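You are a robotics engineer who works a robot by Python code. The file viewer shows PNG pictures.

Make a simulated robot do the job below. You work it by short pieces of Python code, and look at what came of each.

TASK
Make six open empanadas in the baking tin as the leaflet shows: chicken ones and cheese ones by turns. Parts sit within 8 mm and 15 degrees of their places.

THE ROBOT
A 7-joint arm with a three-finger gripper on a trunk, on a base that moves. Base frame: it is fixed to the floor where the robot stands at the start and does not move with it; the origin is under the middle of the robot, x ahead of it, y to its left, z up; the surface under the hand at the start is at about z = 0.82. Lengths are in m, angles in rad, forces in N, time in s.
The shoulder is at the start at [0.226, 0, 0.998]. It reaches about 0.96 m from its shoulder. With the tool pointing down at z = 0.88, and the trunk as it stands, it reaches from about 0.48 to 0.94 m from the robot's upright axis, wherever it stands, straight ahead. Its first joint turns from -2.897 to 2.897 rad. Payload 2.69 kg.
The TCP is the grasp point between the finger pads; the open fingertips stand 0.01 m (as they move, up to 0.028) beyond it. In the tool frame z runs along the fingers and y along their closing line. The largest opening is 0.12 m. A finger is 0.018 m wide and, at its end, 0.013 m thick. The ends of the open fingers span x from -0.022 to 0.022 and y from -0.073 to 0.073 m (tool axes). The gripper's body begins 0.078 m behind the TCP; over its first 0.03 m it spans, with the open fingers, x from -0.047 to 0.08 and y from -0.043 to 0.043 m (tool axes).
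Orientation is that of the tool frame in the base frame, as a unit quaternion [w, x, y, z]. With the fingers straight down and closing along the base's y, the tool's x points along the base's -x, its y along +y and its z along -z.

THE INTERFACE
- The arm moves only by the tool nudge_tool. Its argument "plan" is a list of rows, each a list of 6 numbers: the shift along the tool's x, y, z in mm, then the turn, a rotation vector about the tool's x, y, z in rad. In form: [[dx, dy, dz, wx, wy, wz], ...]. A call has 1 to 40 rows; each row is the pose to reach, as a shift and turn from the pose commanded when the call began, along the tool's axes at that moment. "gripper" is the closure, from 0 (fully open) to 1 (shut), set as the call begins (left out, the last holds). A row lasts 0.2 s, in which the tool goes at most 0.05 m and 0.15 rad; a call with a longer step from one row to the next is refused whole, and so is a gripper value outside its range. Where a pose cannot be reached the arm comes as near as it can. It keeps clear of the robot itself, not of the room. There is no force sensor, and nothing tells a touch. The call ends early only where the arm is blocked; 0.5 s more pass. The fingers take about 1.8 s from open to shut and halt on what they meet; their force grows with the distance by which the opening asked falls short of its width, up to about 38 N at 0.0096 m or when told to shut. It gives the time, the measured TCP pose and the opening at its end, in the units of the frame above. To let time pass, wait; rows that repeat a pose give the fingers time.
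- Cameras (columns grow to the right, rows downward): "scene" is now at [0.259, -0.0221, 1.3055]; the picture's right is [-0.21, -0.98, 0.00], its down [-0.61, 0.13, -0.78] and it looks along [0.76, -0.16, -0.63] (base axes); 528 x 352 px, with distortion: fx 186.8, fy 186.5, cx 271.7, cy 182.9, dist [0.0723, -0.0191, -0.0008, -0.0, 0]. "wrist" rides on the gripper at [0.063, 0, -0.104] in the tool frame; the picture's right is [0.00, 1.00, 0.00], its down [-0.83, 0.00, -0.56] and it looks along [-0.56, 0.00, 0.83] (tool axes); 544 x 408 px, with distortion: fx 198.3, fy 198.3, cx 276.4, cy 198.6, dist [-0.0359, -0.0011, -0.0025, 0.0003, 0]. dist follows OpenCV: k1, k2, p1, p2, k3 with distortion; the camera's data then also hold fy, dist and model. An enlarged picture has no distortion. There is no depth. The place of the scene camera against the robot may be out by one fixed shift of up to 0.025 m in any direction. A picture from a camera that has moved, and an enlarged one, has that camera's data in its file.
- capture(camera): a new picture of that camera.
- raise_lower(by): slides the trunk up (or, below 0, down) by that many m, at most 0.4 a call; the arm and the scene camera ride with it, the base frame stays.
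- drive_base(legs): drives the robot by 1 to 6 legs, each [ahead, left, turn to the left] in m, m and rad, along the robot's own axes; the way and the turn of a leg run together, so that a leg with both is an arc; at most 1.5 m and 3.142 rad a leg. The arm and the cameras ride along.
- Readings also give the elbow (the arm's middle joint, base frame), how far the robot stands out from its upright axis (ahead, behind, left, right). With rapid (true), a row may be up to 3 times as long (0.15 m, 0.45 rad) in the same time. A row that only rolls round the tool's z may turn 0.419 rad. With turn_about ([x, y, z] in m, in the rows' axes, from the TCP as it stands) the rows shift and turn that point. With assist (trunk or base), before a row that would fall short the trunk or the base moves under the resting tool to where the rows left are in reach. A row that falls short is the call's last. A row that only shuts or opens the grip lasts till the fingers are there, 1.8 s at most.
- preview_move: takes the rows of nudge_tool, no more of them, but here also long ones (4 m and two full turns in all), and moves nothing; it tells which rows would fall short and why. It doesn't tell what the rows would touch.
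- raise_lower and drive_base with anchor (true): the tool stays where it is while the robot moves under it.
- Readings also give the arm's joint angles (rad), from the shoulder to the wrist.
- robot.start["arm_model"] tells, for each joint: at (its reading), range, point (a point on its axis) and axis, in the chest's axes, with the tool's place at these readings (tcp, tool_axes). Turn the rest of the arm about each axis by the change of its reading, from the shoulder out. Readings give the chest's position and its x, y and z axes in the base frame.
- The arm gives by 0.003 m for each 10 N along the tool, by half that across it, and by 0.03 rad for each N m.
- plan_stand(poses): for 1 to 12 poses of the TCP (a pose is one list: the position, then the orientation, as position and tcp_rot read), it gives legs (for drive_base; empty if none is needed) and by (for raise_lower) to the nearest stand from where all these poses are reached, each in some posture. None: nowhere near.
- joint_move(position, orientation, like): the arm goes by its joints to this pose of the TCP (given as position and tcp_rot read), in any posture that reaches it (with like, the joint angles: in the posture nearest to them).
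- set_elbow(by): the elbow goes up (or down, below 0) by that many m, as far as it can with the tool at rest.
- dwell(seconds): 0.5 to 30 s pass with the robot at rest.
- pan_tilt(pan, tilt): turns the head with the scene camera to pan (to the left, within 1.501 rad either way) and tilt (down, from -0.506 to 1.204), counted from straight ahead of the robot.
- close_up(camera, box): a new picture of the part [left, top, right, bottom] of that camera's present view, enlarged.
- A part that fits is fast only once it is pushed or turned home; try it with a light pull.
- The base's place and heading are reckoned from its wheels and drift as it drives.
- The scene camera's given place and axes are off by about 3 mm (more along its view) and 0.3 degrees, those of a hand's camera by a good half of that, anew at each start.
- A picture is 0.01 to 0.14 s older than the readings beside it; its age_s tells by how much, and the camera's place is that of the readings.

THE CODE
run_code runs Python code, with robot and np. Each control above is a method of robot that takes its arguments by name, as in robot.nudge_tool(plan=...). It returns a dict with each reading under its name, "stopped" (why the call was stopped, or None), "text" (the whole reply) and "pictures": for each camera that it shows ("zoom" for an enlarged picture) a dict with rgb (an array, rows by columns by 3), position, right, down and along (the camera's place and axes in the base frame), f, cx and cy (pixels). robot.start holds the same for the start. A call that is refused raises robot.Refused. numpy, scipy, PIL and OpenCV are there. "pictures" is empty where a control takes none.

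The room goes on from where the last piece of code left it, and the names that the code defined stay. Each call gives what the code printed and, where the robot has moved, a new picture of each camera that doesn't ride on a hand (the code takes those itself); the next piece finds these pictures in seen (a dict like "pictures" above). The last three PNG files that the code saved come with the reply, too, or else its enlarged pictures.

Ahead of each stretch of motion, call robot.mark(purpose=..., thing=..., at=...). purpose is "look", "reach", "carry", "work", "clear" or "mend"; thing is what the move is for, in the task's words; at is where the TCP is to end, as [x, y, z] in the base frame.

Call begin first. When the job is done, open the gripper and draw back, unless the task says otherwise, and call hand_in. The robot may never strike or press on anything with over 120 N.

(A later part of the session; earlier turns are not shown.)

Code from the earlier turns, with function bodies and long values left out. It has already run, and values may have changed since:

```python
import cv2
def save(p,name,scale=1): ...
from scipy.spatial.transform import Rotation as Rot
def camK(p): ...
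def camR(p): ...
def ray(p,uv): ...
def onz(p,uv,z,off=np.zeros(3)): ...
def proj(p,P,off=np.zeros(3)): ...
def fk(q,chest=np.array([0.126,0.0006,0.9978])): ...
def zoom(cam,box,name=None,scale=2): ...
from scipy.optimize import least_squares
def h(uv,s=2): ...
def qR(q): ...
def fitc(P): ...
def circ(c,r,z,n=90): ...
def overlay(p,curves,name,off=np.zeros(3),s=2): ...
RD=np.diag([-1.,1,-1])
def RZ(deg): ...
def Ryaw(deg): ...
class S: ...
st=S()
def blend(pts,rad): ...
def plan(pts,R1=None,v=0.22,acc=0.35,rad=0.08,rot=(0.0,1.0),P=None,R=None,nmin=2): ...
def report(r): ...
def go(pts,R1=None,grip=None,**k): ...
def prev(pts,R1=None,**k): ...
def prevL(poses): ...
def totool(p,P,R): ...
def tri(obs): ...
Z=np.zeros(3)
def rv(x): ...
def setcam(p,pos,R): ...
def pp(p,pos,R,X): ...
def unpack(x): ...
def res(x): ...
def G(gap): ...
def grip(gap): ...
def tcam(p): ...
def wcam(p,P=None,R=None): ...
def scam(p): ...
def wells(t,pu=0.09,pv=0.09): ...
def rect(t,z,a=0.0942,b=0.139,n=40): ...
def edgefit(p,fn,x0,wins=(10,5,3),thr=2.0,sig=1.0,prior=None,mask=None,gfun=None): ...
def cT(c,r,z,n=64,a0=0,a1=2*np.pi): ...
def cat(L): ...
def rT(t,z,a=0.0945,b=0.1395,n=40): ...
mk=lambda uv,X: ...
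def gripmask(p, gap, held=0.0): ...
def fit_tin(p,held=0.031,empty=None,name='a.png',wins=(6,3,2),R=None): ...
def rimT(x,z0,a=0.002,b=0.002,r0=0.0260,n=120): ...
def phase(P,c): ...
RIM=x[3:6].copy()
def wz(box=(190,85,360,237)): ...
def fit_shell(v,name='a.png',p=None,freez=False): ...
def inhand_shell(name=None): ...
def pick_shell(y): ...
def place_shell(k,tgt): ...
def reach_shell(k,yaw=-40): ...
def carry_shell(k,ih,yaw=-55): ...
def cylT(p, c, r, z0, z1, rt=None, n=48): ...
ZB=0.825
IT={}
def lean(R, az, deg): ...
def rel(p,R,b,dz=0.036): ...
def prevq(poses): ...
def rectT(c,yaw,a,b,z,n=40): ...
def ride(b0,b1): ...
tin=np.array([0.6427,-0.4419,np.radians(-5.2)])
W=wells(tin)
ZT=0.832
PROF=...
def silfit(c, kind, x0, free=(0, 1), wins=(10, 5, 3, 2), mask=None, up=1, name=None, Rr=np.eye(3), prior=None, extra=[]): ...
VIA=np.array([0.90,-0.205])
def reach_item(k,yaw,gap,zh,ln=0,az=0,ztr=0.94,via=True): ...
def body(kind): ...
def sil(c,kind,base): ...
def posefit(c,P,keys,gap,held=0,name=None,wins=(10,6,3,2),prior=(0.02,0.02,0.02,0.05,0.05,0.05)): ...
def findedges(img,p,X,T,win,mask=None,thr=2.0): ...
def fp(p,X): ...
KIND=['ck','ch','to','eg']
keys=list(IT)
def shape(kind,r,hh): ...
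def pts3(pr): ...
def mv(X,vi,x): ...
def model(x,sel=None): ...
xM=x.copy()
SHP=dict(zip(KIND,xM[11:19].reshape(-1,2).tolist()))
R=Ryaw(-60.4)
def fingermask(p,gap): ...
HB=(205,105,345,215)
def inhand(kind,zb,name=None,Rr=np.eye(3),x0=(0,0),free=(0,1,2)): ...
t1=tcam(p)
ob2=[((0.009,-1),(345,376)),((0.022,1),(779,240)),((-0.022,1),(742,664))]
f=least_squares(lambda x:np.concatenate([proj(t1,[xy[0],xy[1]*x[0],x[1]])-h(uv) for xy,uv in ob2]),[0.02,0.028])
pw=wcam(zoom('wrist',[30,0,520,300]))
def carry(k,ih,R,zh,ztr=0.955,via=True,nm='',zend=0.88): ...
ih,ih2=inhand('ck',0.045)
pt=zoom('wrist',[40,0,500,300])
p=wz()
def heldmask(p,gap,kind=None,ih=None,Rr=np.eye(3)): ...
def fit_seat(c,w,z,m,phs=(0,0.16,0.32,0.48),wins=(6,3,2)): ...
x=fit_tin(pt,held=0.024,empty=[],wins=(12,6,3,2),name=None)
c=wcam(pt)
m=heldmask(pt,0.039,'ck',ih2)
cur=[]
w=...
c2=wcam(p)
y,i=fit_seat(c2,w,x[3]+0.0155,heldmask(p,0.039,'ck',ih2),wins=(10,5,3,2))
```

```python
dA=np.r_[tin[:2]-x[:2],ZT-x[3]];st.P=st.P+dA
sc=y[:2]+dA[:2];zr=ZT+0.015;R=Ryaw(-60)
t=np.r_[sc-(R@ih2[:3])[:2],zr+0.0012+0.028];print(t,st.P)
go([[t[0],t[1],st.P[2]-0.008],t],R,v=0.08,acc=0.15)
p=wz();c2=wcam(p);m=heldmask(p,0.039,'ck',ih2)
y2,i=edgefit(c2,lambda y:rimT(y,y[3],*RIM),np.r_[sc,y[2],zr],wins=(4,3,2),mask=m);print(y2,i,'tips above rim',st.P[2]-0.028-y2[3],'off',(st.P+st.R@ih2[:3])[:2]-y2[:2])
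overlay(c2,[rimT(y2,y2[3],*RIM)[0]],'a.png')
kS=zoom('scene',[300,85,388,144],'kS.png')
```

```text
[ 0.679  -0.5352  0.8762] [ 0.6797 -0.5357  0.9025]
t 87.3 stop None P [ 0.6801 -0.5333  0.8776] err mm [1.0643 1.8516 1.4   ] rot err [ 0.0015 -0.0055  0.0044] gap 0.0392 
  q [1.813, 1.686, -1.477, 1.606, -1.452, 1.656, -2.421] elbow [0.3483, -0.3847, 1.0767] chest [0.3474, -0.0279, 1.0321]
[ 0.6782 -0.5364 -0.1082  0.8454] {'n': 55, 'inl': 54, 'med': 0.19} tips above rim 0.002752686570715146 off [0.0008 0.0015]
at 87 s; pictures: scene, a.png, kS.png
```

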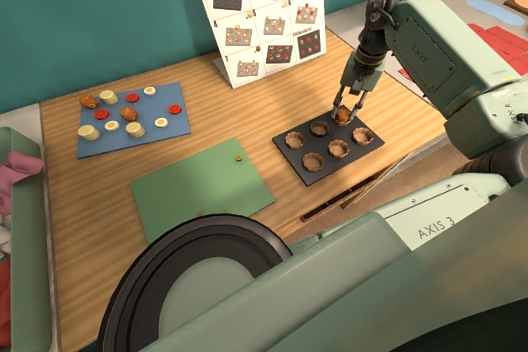

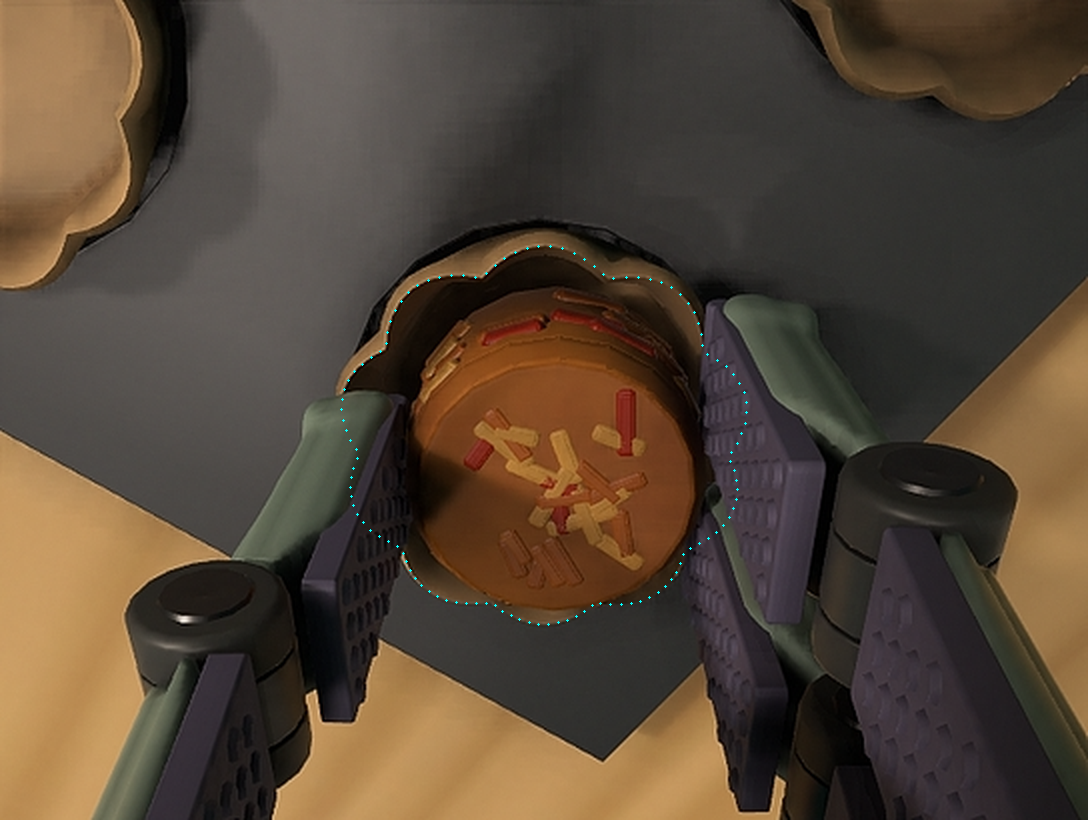

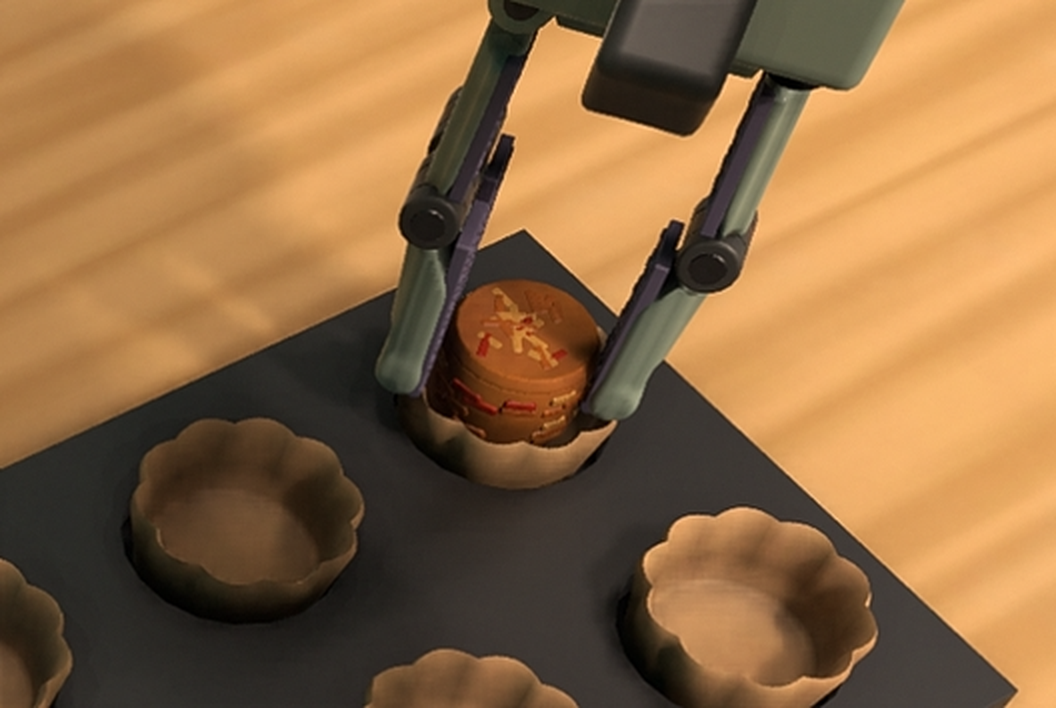

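```python
robot.mark(purpose='clear',thing='chicken filling',at=[st.P[0],st.P[1],0.91])
grip(0.054)
p=wz();c2=wcam(p);m=gripmask(p,0.054)
xf,i=silfit(c2,'ck',np.r_[y2[:2],y2[3]-0.02],free=(0,1,2),wins=(6,3,2),mask=m);print(xf,i)
y3,i=edgefit(c2,lambda y:rimT(y,y[3],*RIM),y2,wins=(4,3,2),mask=m);print(y3,i,'top above rim',xf[2]+0.0259-y3[3])
overlay(c2,[rimT(y3,y3[3],*RIM)[0],sil(c2,'ck',xf[:3])[0]],'a.png')
kS=zoom('scene',[300,85,388,144],'kS.png')
```

```text
t 88.1 stop None P [ 0.6802 -0.5334  0.8774] err mm [1.1643 1.7516 1.2   ] rot err [ 0.0015 -0.0055  0.0044] gap 0.0544 
  q [1.813, 1.686, -1.477, 1.606, -1.452, 1.656, -2.421] elbow [0.3483, -0.3847, 1.0767] chest [0.3474, -0.0279, 1.0321]
[ 0.6796 -0.5371  0.8214  1.    ] {'n': 90, 'inl': 72, 'med': 0.46}
[ 0.6782 -0.5363 -0.1076  0.8457] {'n': 94, 'inl': 94, 'med': 0.22} top above rim 0.0015297011559354257
at 88 s; pictures: scene, a.png, kS.png
```

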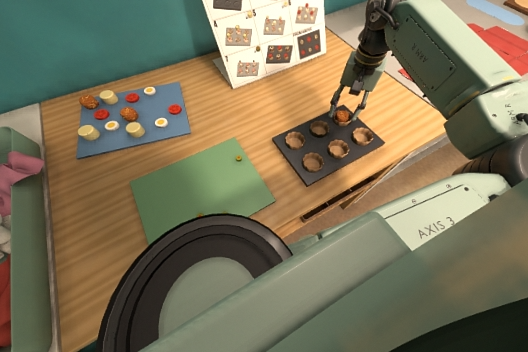

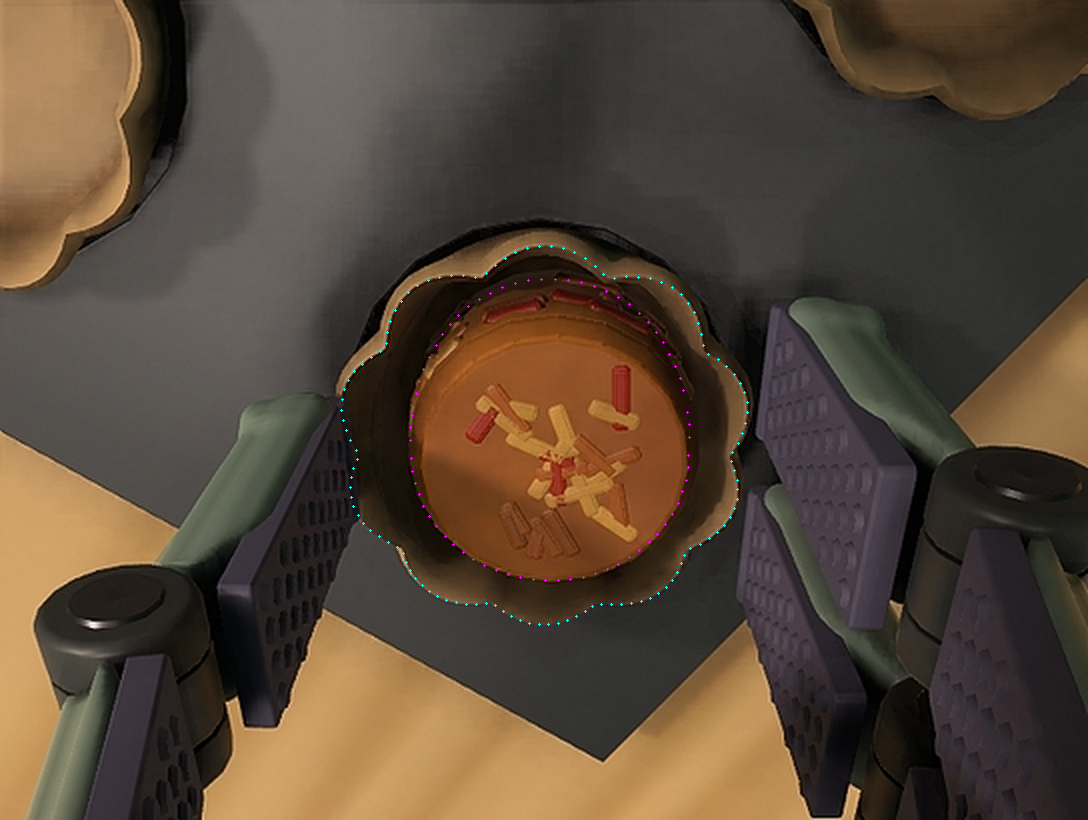

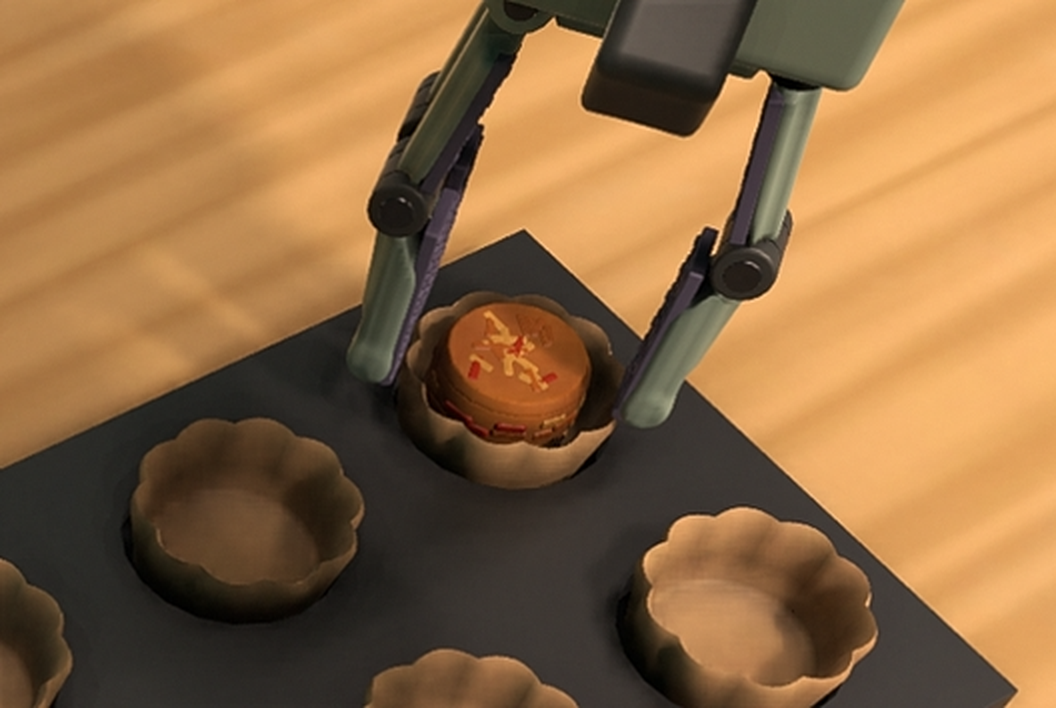

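```python
import time
print('top feature',tri([(c2,h((559,465)),Z),(scam(kS),h((518,346)),Z)]))
a=onz(c2,h((565,495)),st.P[2]-0.0178);v=ray(c2,h((559,465)))[0];s=np.linalg.norm(a[:2]-c2['position'][:2])/np.linalg.norm(v[:2]);print('if it fell straight',a,c2['position']+s*v)
st.P=st.P+[0.0005,0.001,0.001]
left=[k for k in keys if k!='ck3']
def look_item(k,name='a.png',show=None):
    time.sleep(0.5)
    gap=st.last['finger_gap']
    pw=wcam(zoom('wrist',[30,0,520,300]));y=posefit(pw,st.P,[q for q in left],gap,name=show)
    p=wz();c=wcam(p,st.P+y[:3],rv(y[3:])@st.R);m=gripmask(p,gap)
    x,i=silfit(c,k[:2],IT[k][:3],mask=m,wins=(6,3,2),name=name);x2,i2=silfit(c,k[:2],x,free=(0,1,2),mask=m,wins=(2,2))
    print(k,'true frame',x[:3],i,'free z',x2[:3],i2)
    xb=(x[:3]-st.P-y[:3])@rv(y[3:])+st.P;print('in my frame',xb);return xb,y
reach_item('ck2',-60,None,0.90)
xb,y=look_item('ck2',show='b.png')
```

```text
top feature (array([ 0.6791, -0.5331,  0.8537]), [0.3, 0.3])
if it fell straight [ 0.6805 -0.5346  0.8584] [ 0.6798 -0.5349  0.8495]
t 92.6 stop None P [1.0756 0.0034 0.8995] err mm [-1.0152  0.5003 -0.5   ] rot err [ 0.0007 -0.0027  0.0044] gap 0.0544 
  q [0.396, 1.808, -1.635, 1.168, -1.328, 1.604, -1.456] elbow [0.768, -0.1872, 1.1134] chest [0.3474, -0.0277, 1.031]
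hand error [ 1.0343 -1.1343 -1.4477] [-0.0025  0.0035  0.0002] {'n': 646, 'inl': 565, 'med': 0.31}
ck2 true frame [1.0767 0.0029 0.825 ] {'n': 99, 'inl': 89, 'med': 0.34} free z [1.0765 0.0033 0.826 ] {'n': 102, 'inl': 99, 'med': 0.26}
in my frame [1.0759 0.0042 0.8264]
at 93 s; pictures: scene, b.png, a.png
```

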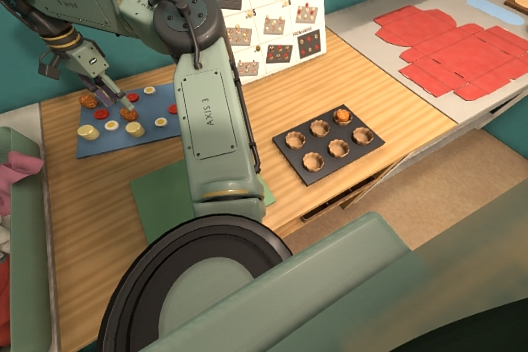

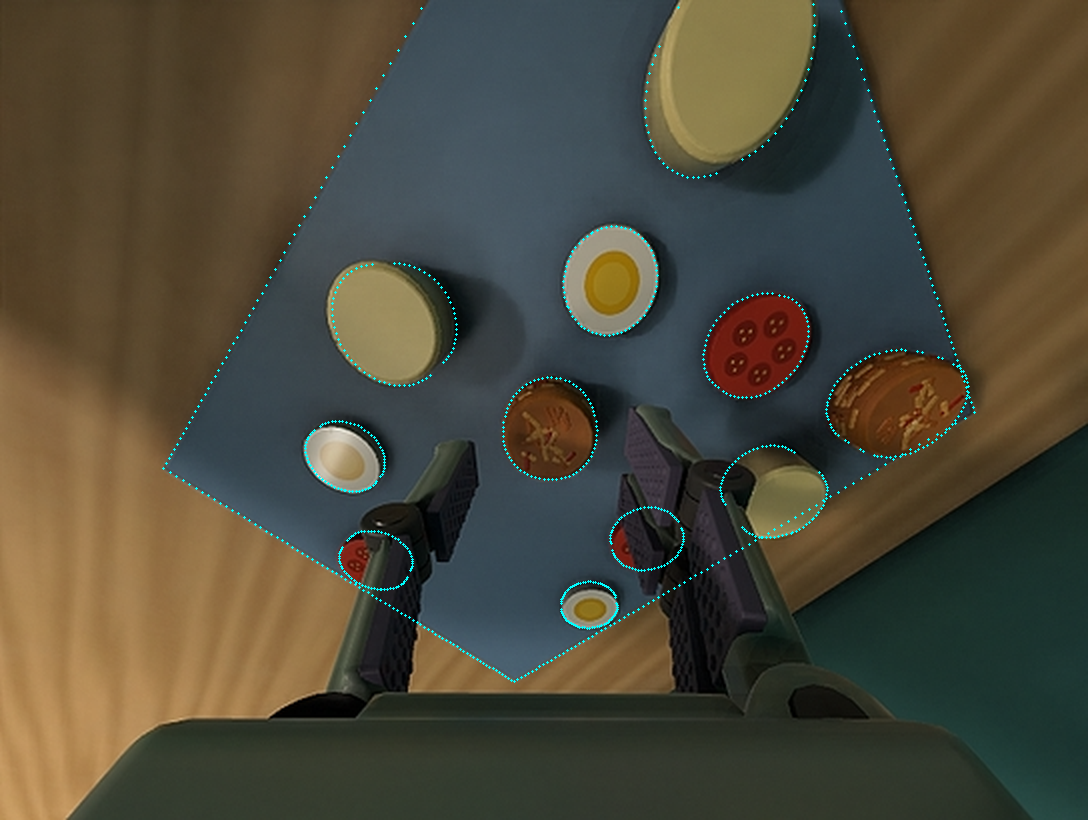

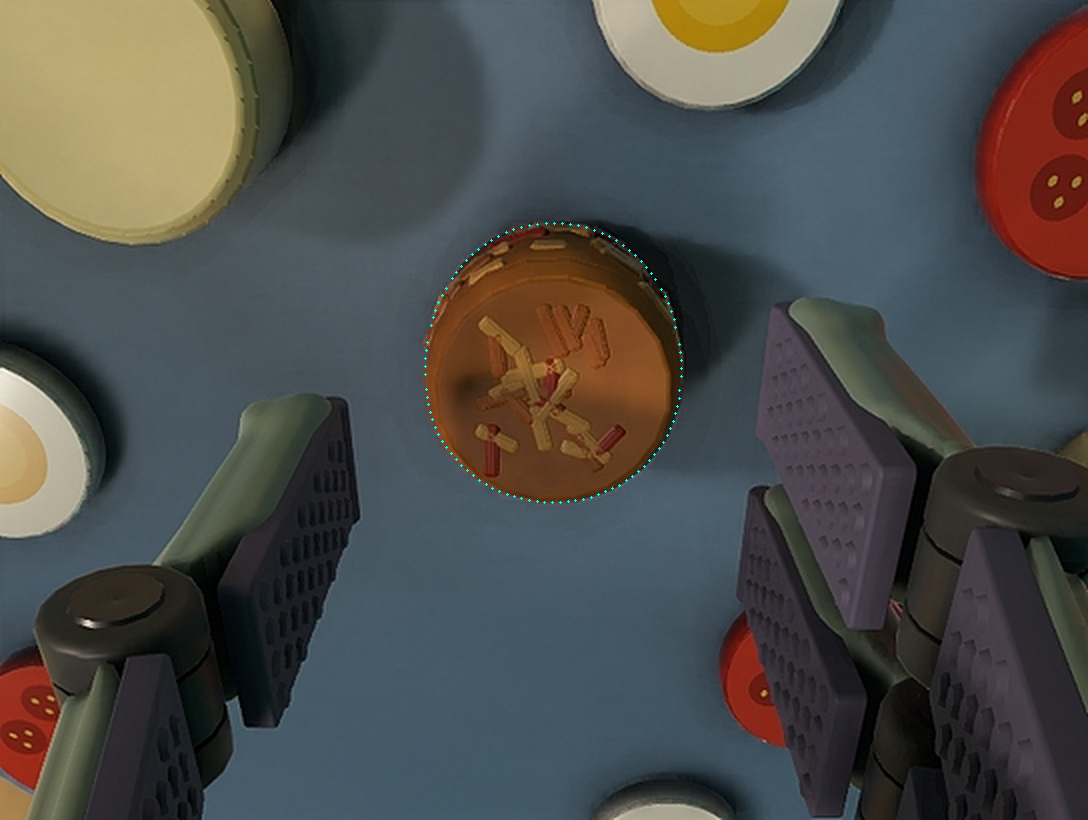

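```python
def pick_fill(k,xb,depth=0.0072,R=None,gap=0.035):
    R=st.R if R is None else R;hh=SHP[k[:2]][1]
    t=np.r_[xb[:2],xb[2]+hh-depth]-R[:,2]*0.028
    go([[t[0],t[1],st.P[2]-0.010],t],R,v=0.10,acc=0.2)
    r=grip(gap);left.remove(k)
    Rr=st.R.T@RD  # upright thing seen in the tool frame (flipped axes)
    Rr=Rot.align_vectors([st.R.T@[0,0,-1]],[[0,0,1]])[0].as_matrix()
    b=st.R.T@(xb-st.P)
    x,y=inhand(k[:2],b[2],'b.png',Rr=Rr,x0=b[:2]);return y,Rr
SEATS={}
def look_seat(k,kind,ih,Rr=np.eye(3),name='a.png'):
    time.sleep(0.5);gap=st.last['finger_gap']
    pt=zoom('wrist',[40,0,500,300]);x=fit_tin(pt,held=0.024,empty=[],wins=(12,6,3,2),name=None)
    p=wz();c=wcam(p);m=heldmask(p,gap,kind,ih,Rr);w=wells(x[:3])[k]
    y,i=fit_seat(c,w,x[3]+0.015,m,wins=(8,4,2));y2,i2=edgefit(c,lambda y:rimT(y,y[3],*RIM),np.r_[y,x[3]+0.015],wins=(2,2),mask=m)
    print('shell',y,i,'off well mm',(y[:2]-w)*1000,'free z',y2,'rim over tin',y2[3]-x[3]);overlay(c,[rimT(y,x[3]+0.015,*RIM)[0]],name)
    return np.r_[y,x[3]+0.015],x
ih,Rr=pick_fill('ck2',xb+[0,0,0.0005])
carry('NM',ih,Ryaw(-60),0.908,nm='chicken filling')
_,ih=inhand('ck',ih[2],x0=ih[:2])
sy,xt=look_seat('NM','ck',ih);print('axis',st.P+st.R@ih[:3])
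```

```text
t 94.4 stop None P [1.0741 0.0034 0.8752] err mm [-1.8409 -0.7934  1.5623] rot err [ 0.0015 -0.0055  0.0044] gap 0.0544 
  q [0.405, 1.778, -1.655, 1.199, -1.351, 1.567, -1.438] elbow [0.7675, -0.1886, 1.1019] chest [0.3474, -0.0276, 1.031]
t 95.1 stop None P [1.0738 0.0043 0.873 ] err mm [-2.1409  0.1066 -0.6377] rot err [ 0.0015 -0.0055  0.0044] gap 0.0394 
  q [0.405, 1.777, -1.655, 1.201, -1.351, 1.566, -1.438] elbow [0.7675, -0.1886, 1.1019] chest [0.3475, -0.0276, 1.031]
in hand [-0.0006  0.0001  0.0467] {'n': 78, 'inl': 66, 'med': 0.27} free [-0.0006  0.0001  0.0469] {'n': 78, 'inl': 66, 'med': 0.27}
t 99.4 stop None P [ 0.5978 -0.4351  0.9089] err mm [0.3188 2.2221 0.9   ] rot err [ 0.0007 -0.0027  0.0044] gap 0.0394 
  q [2.089, 1.616, -1.286, 2.035, -1.4, 1.801, -2.251] elbow [0.2601, -0.3473, 1.0554] chest [0.3469, -0.0272, 1.0289]
in hand [-0.0006  0.0001  0.0469] {'n': 77, 'inl': 70, 'med': 0.27} free [-0.0007  0.0001  0.0469] {'n': 77, 'inl': 67, 'med': 0.29}
tin [ 0.6418 -0.4425 -0.1001  0.8307] -5.74 {'n': 147, 'inl': 147, 'med': 0.01}
shell [ 0.5969 -0.4381 -0.1018] {'n': 48, 'inl': 36, 'med': 0.53} off well mm [-0.1816 -0.0395] free z [ 0.5969 -0.4382 -0.1023  0.8452] rim over tin 0.014473047911160442
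axis [ 0.5979 -0.4379  0.8611]
at 99 s; pictures: scene, b.png, a.png
```

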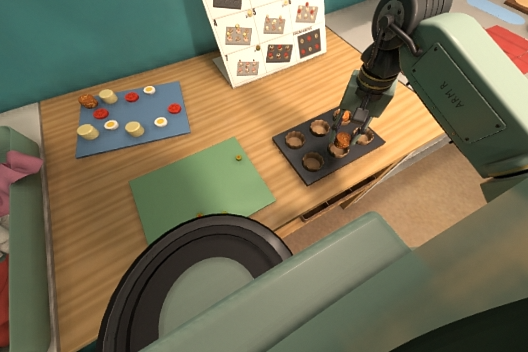

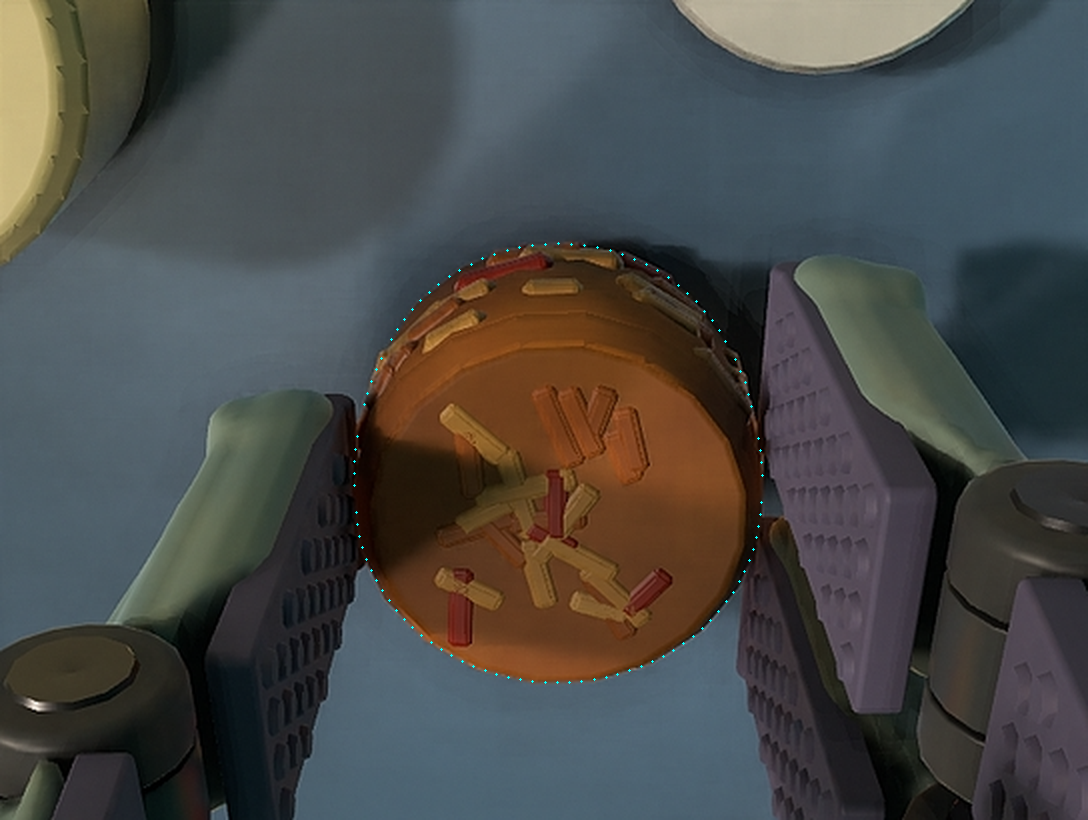

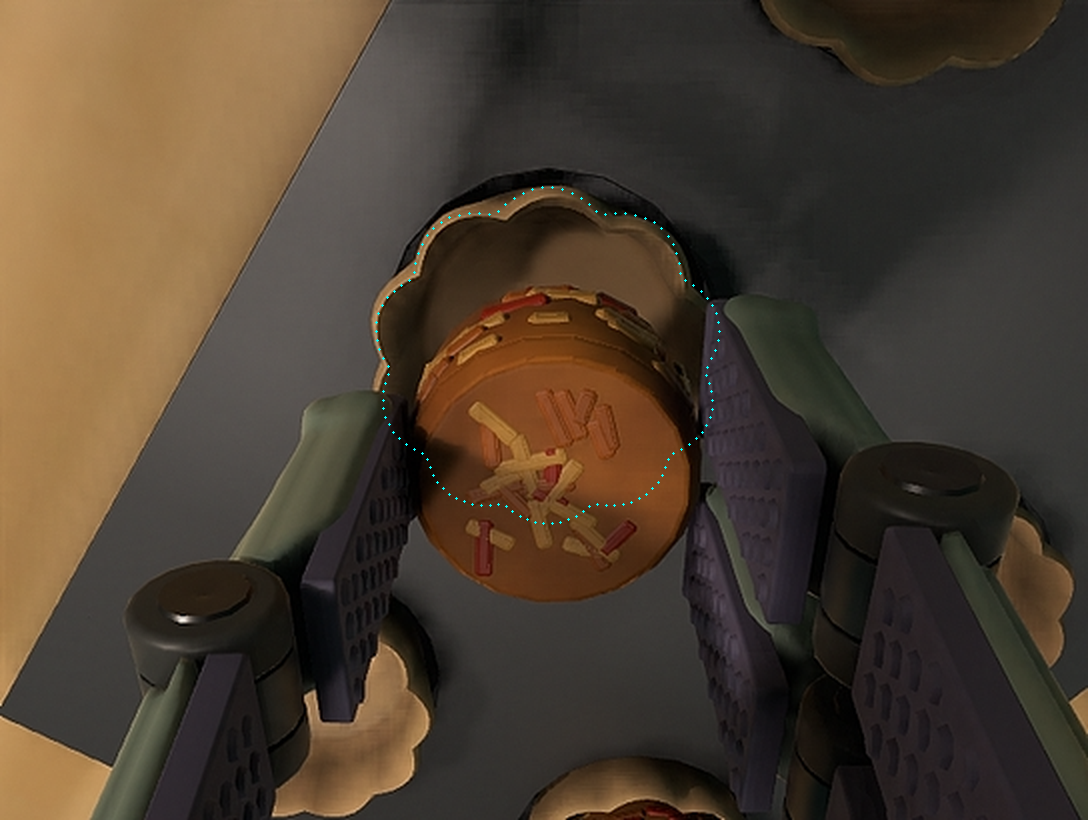

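```python
def fit_seat(c,w,z,m,phs=(0,0.16,0.32,0.48),wins=(8,4,2)):
    best=None
    for ph in phs:
        y,i=edgefit(c,lambda y:rimT(y,z,*RIM),np.r_[w,ph],wins=wins,mask=m)
        if best is None or i['inl']>best[1]['inl']:best=(y,i)
    y0=best[0].copy()
    for d in ((1,0),(-1,0),(0,1),(0,-1),(.7,.7),(-.7,.7),(.7,-.7),(-.7,-.7)):
        y,i=edgefit(c,lambda y:rimT(y,z,*RIM),y0+np.r_[np.array(d)*0.0013,0],wins=(2.5,2,1.5),mask=m)
        if i['inl']-10*i['med']>best[1]['inl']-10*best[1]['med']:best=(y,i)
    return best
st.R=rv([0,-0.001,0.004])@st.R
sy,xt=look_seat('NM','ck',ih,name='b.png')
def place_fill(kind,sy,ih,R,Rr=np.eye(3),dip=0.0,nm='chicken filling',opening=0.054):
    t=np.r_[sy[:2]-(R@ih[:3])[:2],sy[3]+0.0008+dip-R[2,2]*0.028]
    go([[t[0],t[1],st.P[2]-0.010],t],R,v=0.08,acc=0.15);time.sleep(0.3)
    gap=st.last['finger_gap'];p=wz();c=wcam(p);m=heldmask(p,gap,kind,ih,Rr)
    y2,i=edgefit(c,lambda y:rimT(y,y[3],*RIM),sy,wins=(4,3,2),mask=m);d=(st.P+st.R@ih[:3])[:2]-y2[:2]
    ta=st.P[2]+R[2,2]*0.028-y2[3];print(y2,i,'tips above rim',ta,'off',d*1000)
    overlay(c,[rimT(y2,y2[3],*RIM)[0]],'c.png')
    assert np.linalg.norm(d)<0.003 and ta<0.004+dip
    robot.mark(purpose='clear',thing=nm,at=[st.P[0],st.P[1],0.91])
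    grip(opening);time.sleep(0.3)
    p=wz();c=wcam(p);m=gripmask(p,opening)
    y3,i=edgefit(c,lambda y:rimT(y,y[3],*RIM),y2,wins=(4,3,2),mask=m)
    xf,j=silfit(c,kind,np.r_[y3[:2],y3[3]-0.0215],wins=(6,3,2),mask=m);xf2,_=silfit(c,kind,xf,free=(0,1,2),wins=(2,2),mask=m)
    print('settled: off shell mm',(xf[:2]-y3[:2])*1000,j,'top over rim',xf2[2]+SHP[kind][1]-y3[3],i)
    overlay(c,[rimT(y3,y3[3],*RIM)[0],sil(c,kind,xf[:3])[0]],'a.png')
place_fill('ck',sy,ih,Ryaw(-59.8))
```

```text
tin [ 0.642  -0.4424 -0.0959  0.8308] -5.5 {'n': 147, 'inl': 147, 'med': 0.24}
shell [ 0.5973 -0.4393 -0.1768] {'n': 50, 'inl': 49, 'med': 0.2} off well mm [ 0.1059 -1.2809] free z [ 0.5972 -0.4393 -0.1773  0.8461] rim over tin 0.015291250744070783
t 100.8 stop None P [ 0.5972 -0.4371  0.8764] err mm [0.3226 1.6942 1.8093] rot err [ 0.0015 -0.0055  0.0009] gap 0.0394 
  q [2.089, 1.496, -1.314, 2.058, -1.515, 1.827, -2.257] elbow [0.2583, -0.3498, 1.0175] chest [0.3475, -0.0272, 1.0347]
[ 0.5983 -0.4387 -0.1775  0.8444] {'n': 64, 'inl': 63, 'med': 0.2} tips above rim 0.0022294290224889046 off [-1.0508 -0.6485]
t 101.8 stop None P [ 0.5962 -0.439   0.8759] err mm [-0.6774 -0.2058  1.3093] rot err [ 0.0045 -0.0003  0.0009] gap 0.0536 
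  q [2.084, 1.497, -1.318, 2.054, -1.513, 1.831, -2.257] elbow [0.2594, -0.35, 1.0141] chest [0.3474, -0.0273, 1.0345]
settled: off shell mm [-1.0732 -1.274 ] {'n': 89, 'inl': 69, 'med': 0.47} top over rim 0.004930438323135333 {'n': 89, 'inl': 87, 'med': 0.22}
at 102 s; pictures: scene, b.png, c.png, a.png
```

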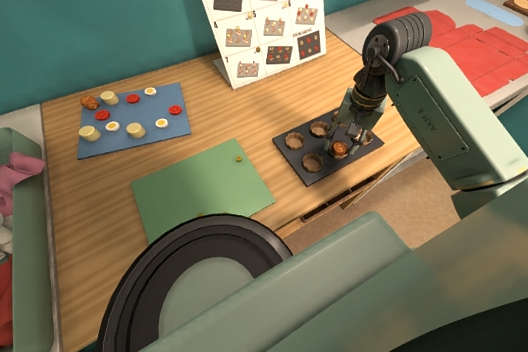

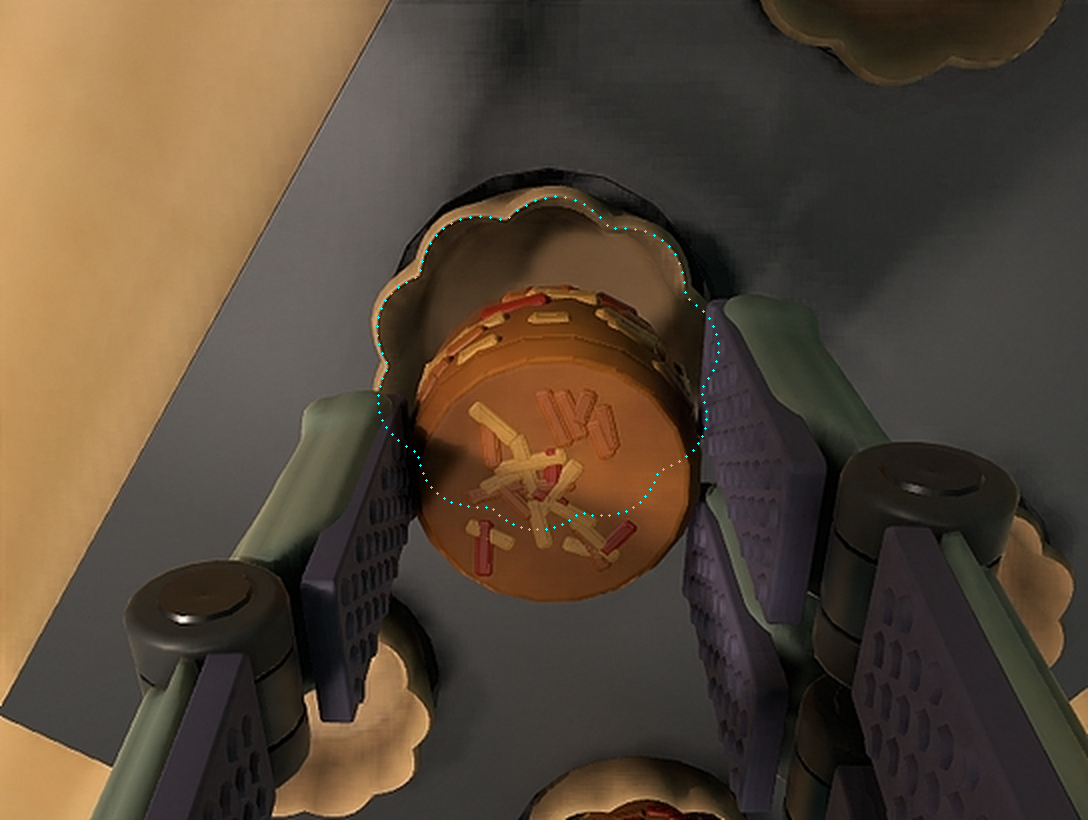

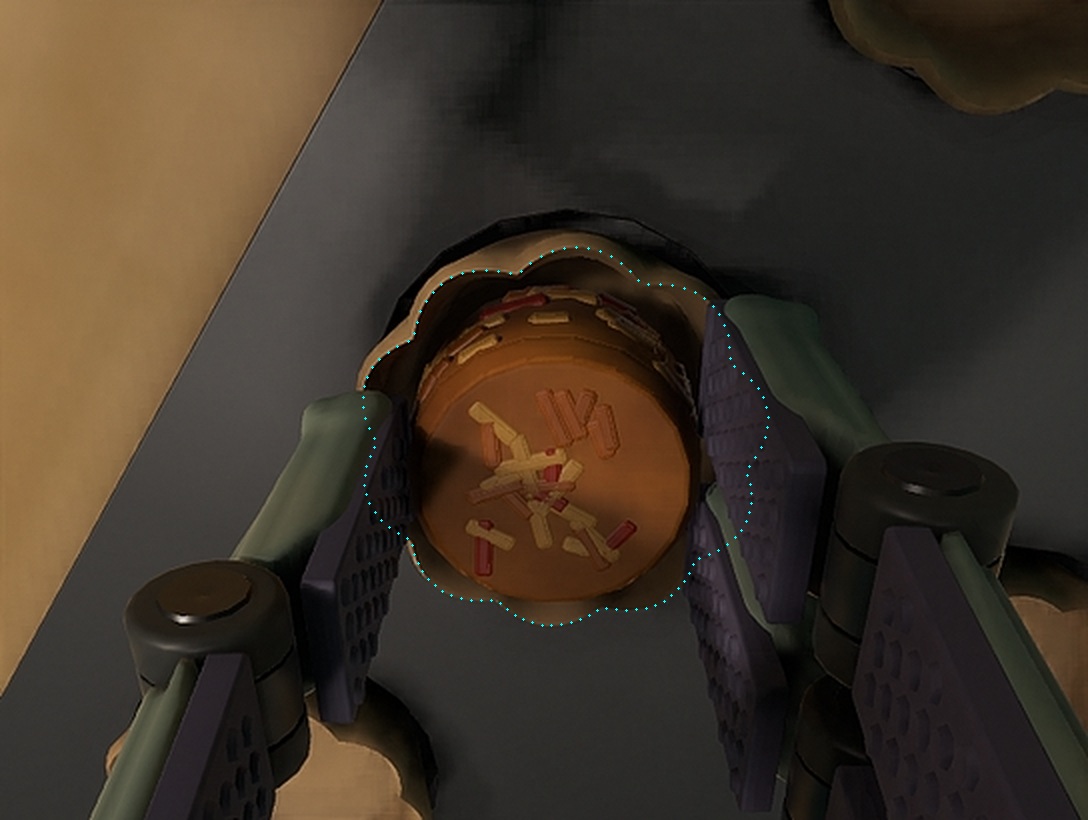

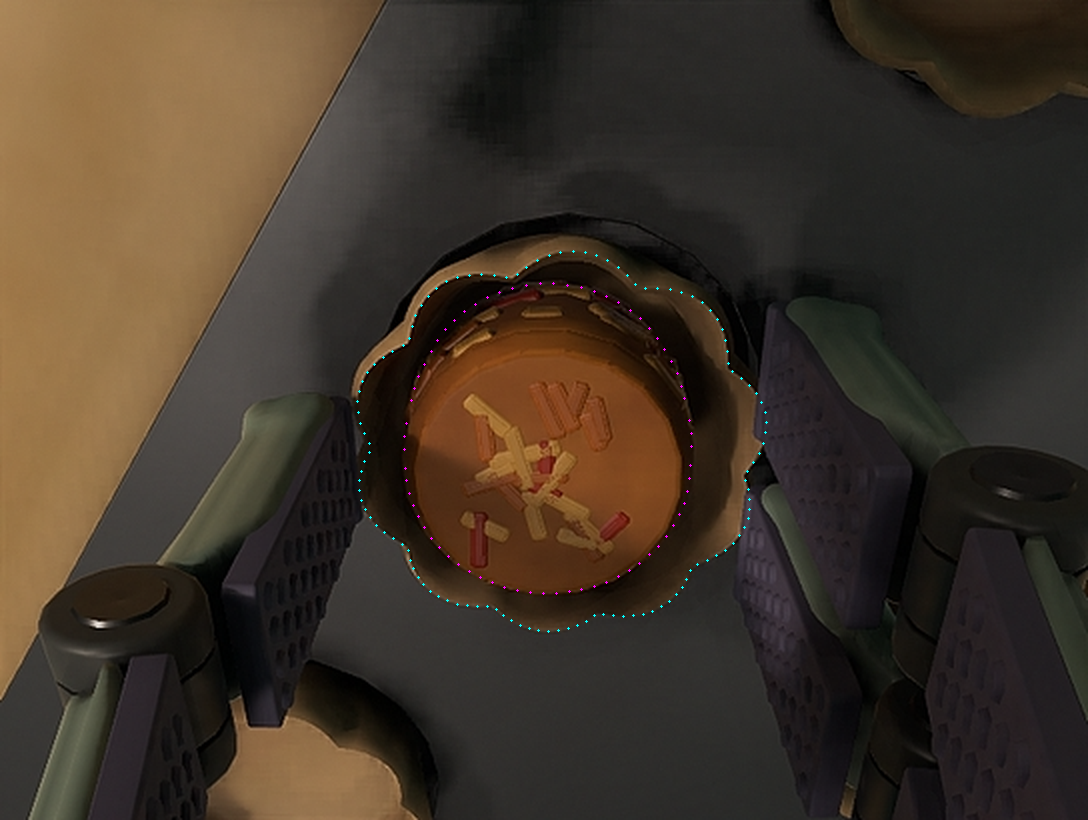

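```python
def shoulder(): 
    r=st.last;return np.array(r['chest position'])+0.1*np.array(r['chest axes'])[0]
print(shoulder(),st.last['chest axes'],st.last['trunk travel left (down, up)'])
SHO=np.array([0.4462,-0.0398,1.0345])
def far_plan(k,yaw,ln,tipz,back=0.03):
    v=IT[k];az=np.degrees(np.arctan2(v[1]-SHO[1],v[0]-SHO[0]));R=lean(Ryaw(yaw),yaw,ln)
    g=np.r_[v[:2],tipz]-0.028*R[:,2];hp=g-back*R[:,2];h2_=g-0.07*R[:,2]
    print(k,'az',az,'wrist dist',[round(float(np.linalg.norm(q-0.235*R[:,2]-SHO)),4) for q in(g,hp,h2_)])
    return R,g,hp,h2_
R,g,hp,h2_=far_plan('ck1',13,11,0.844)
pts=[[st.P[0],st.P[1],0.94],[VIA[0],VIA[1],0.94],h2_,hp]
prev(pts+[g],R,rad=0.11,rot=(0.05,0.85))
```

```text
[ 0.4466 -0.0399  1.0345] [[0.992, -0.1262, 0.0], [0.1262, 0.992, 0.0], [0.0, 0.0, 1.0]] [-0.612, 0.002]
ck1 az 9.517341520661775 wrist dist [0.7143, 0.712, 0.7109]
24 rows every row is in reach
at 102 s; pictures: scene
```

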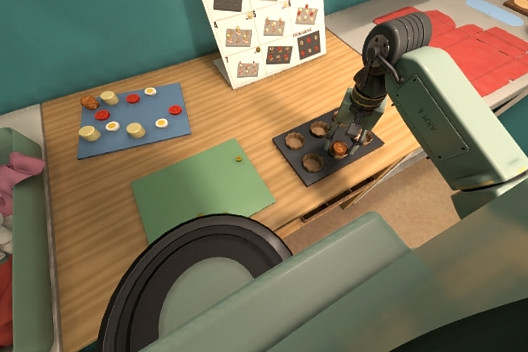

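```python
robot.mark(purpose='reach',thing='chicken filling',at=list(g))
go(pts,R,grip=G(0.049),rad=0.11,rot=(0.05,0.85))
xb,y=look_item('ck1',show='b.png')
```

```text
t 106.8 stop None P [1.1867 0.0826 0.9001] err mm [ 0.6078 -0.9641 -0.8344] rot err [ 0.0005  0.0025 -0.0053] gap 0.0483 
  q [-0.017, 1.717, -1.578, 0.534, -1.527, 1.508, -2.937] elbow [0.8044, -0.0412, 1.0863] chest [0.3482, -0.0278, 1.0328]
hand error [ 0.4305 -2.736  -2.1748] [-0.0001 -0.0028 -0.0104] {'n': 452, 'inl': 408, 'med': 0.26}
ck1 true frame [1.1967 0.0861 0.825 ] {'n': 104, 'inl': 91, 'med': 0.44} free z [1.1968 0.0861 0.8249] {'n': 104, 'inl': 92, 'med': 0.3}
in my frame [1.196  0.089  0.8271]
at 107 s; pictures: scene, b.png, a.png
```

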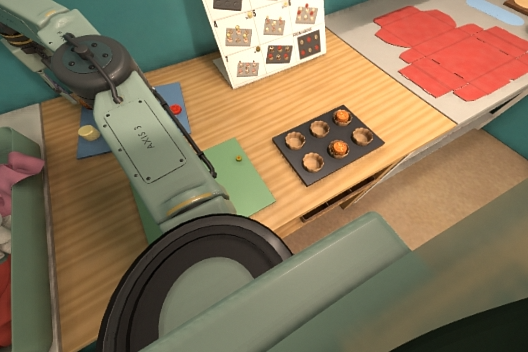

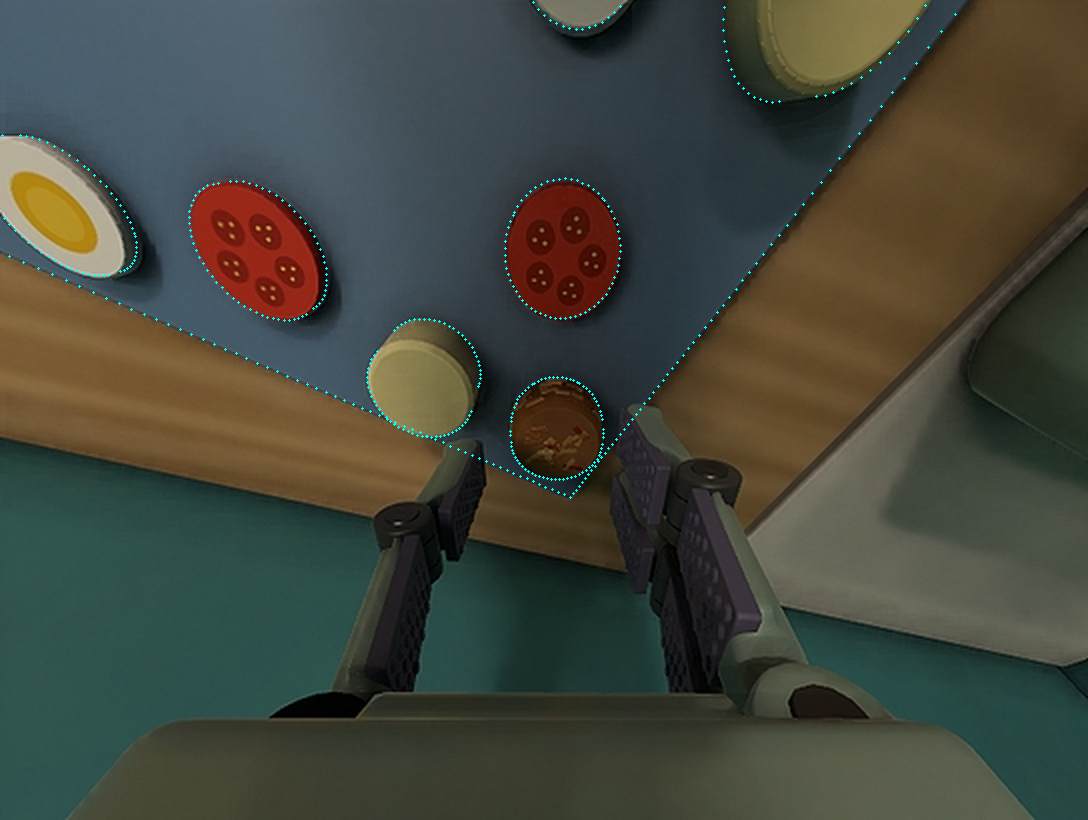

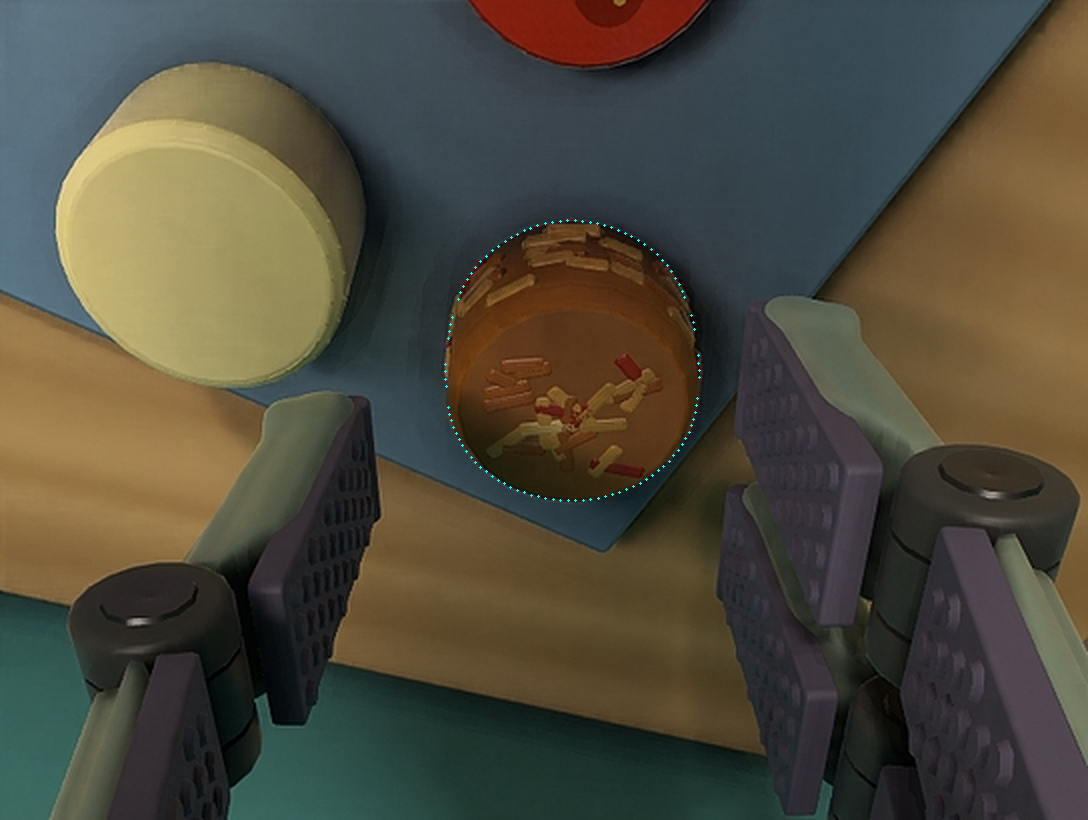

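```python
def pick_far(k,xb,depth,sy=0.0,gap=0.035):
    R=st.R;hh=SHP[k[:2]][1]
    t=np.r_[xb[:2],xb[2]+hh-depth]-R[:,2]*0.028+R[:,1]*sy
    d=(t-st.P)@R[:,2]
    go([t-R[:,2]*(d-0.009),t],R,v=0.08,acc=0.15);time.sleep(0.3)
    save(wz(),'c.png',2)
    r=grip(gap);left.remove(k);time.sleep(0.2)
    Rr=Rot.align_vectors([st.R.T@[0,0,-1]],[[0,0,1]])[0].as_matrix()
    b=st.R.T@(xb-st.P)
    x,y=inhand(k[:2],b[2],'b.png',Rr=Rr,x0=(b[0],0));print('expected',b);return y,Rr
ih,Rr=pick_far('ck1',xb,0.0075,sy=0.001)
```

```text
t 108.1 stop None P [1.191  0.0874 0.8724] err mm [ 0.3867 -1.3447 -0.6221] rot err [ 0.0008  0.0005 -0.0053] gap 0.0483 
  q [-0.044, 1.677, -1.588, 0.492, -1.538, 1.47, -2.95] elbow [0.8078, -0.0368, 1.0742] chest [0.3482, -0.0278, 1.0328]
t 108.9 stop None P [1.191  0.0874 0.8723] err mm [ 0.3867 -1.3447 -0.7221] rot err [ 0.0008  0.0005 -0.0053] gap 0.0392 
  q [-0.044, 1.677, -1.588, 0.494, -1.538, 1.47, -2.95] elbow [0.807, -0.0366, 1.0685] chest [0.3482, -0.0278, 1.0328]
in hand [0.004  0.0003 0.0461] {'n': 77, 'inl': 54, 'med': 0.63} free [0.0042 0.0003 0.0458] {'n': 75, 'inl': 59, 'med': 0.6}
expected [ 0.0035 -0.001   0.0461]
at 109 s; pictures: scene, c.png, b.png
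```

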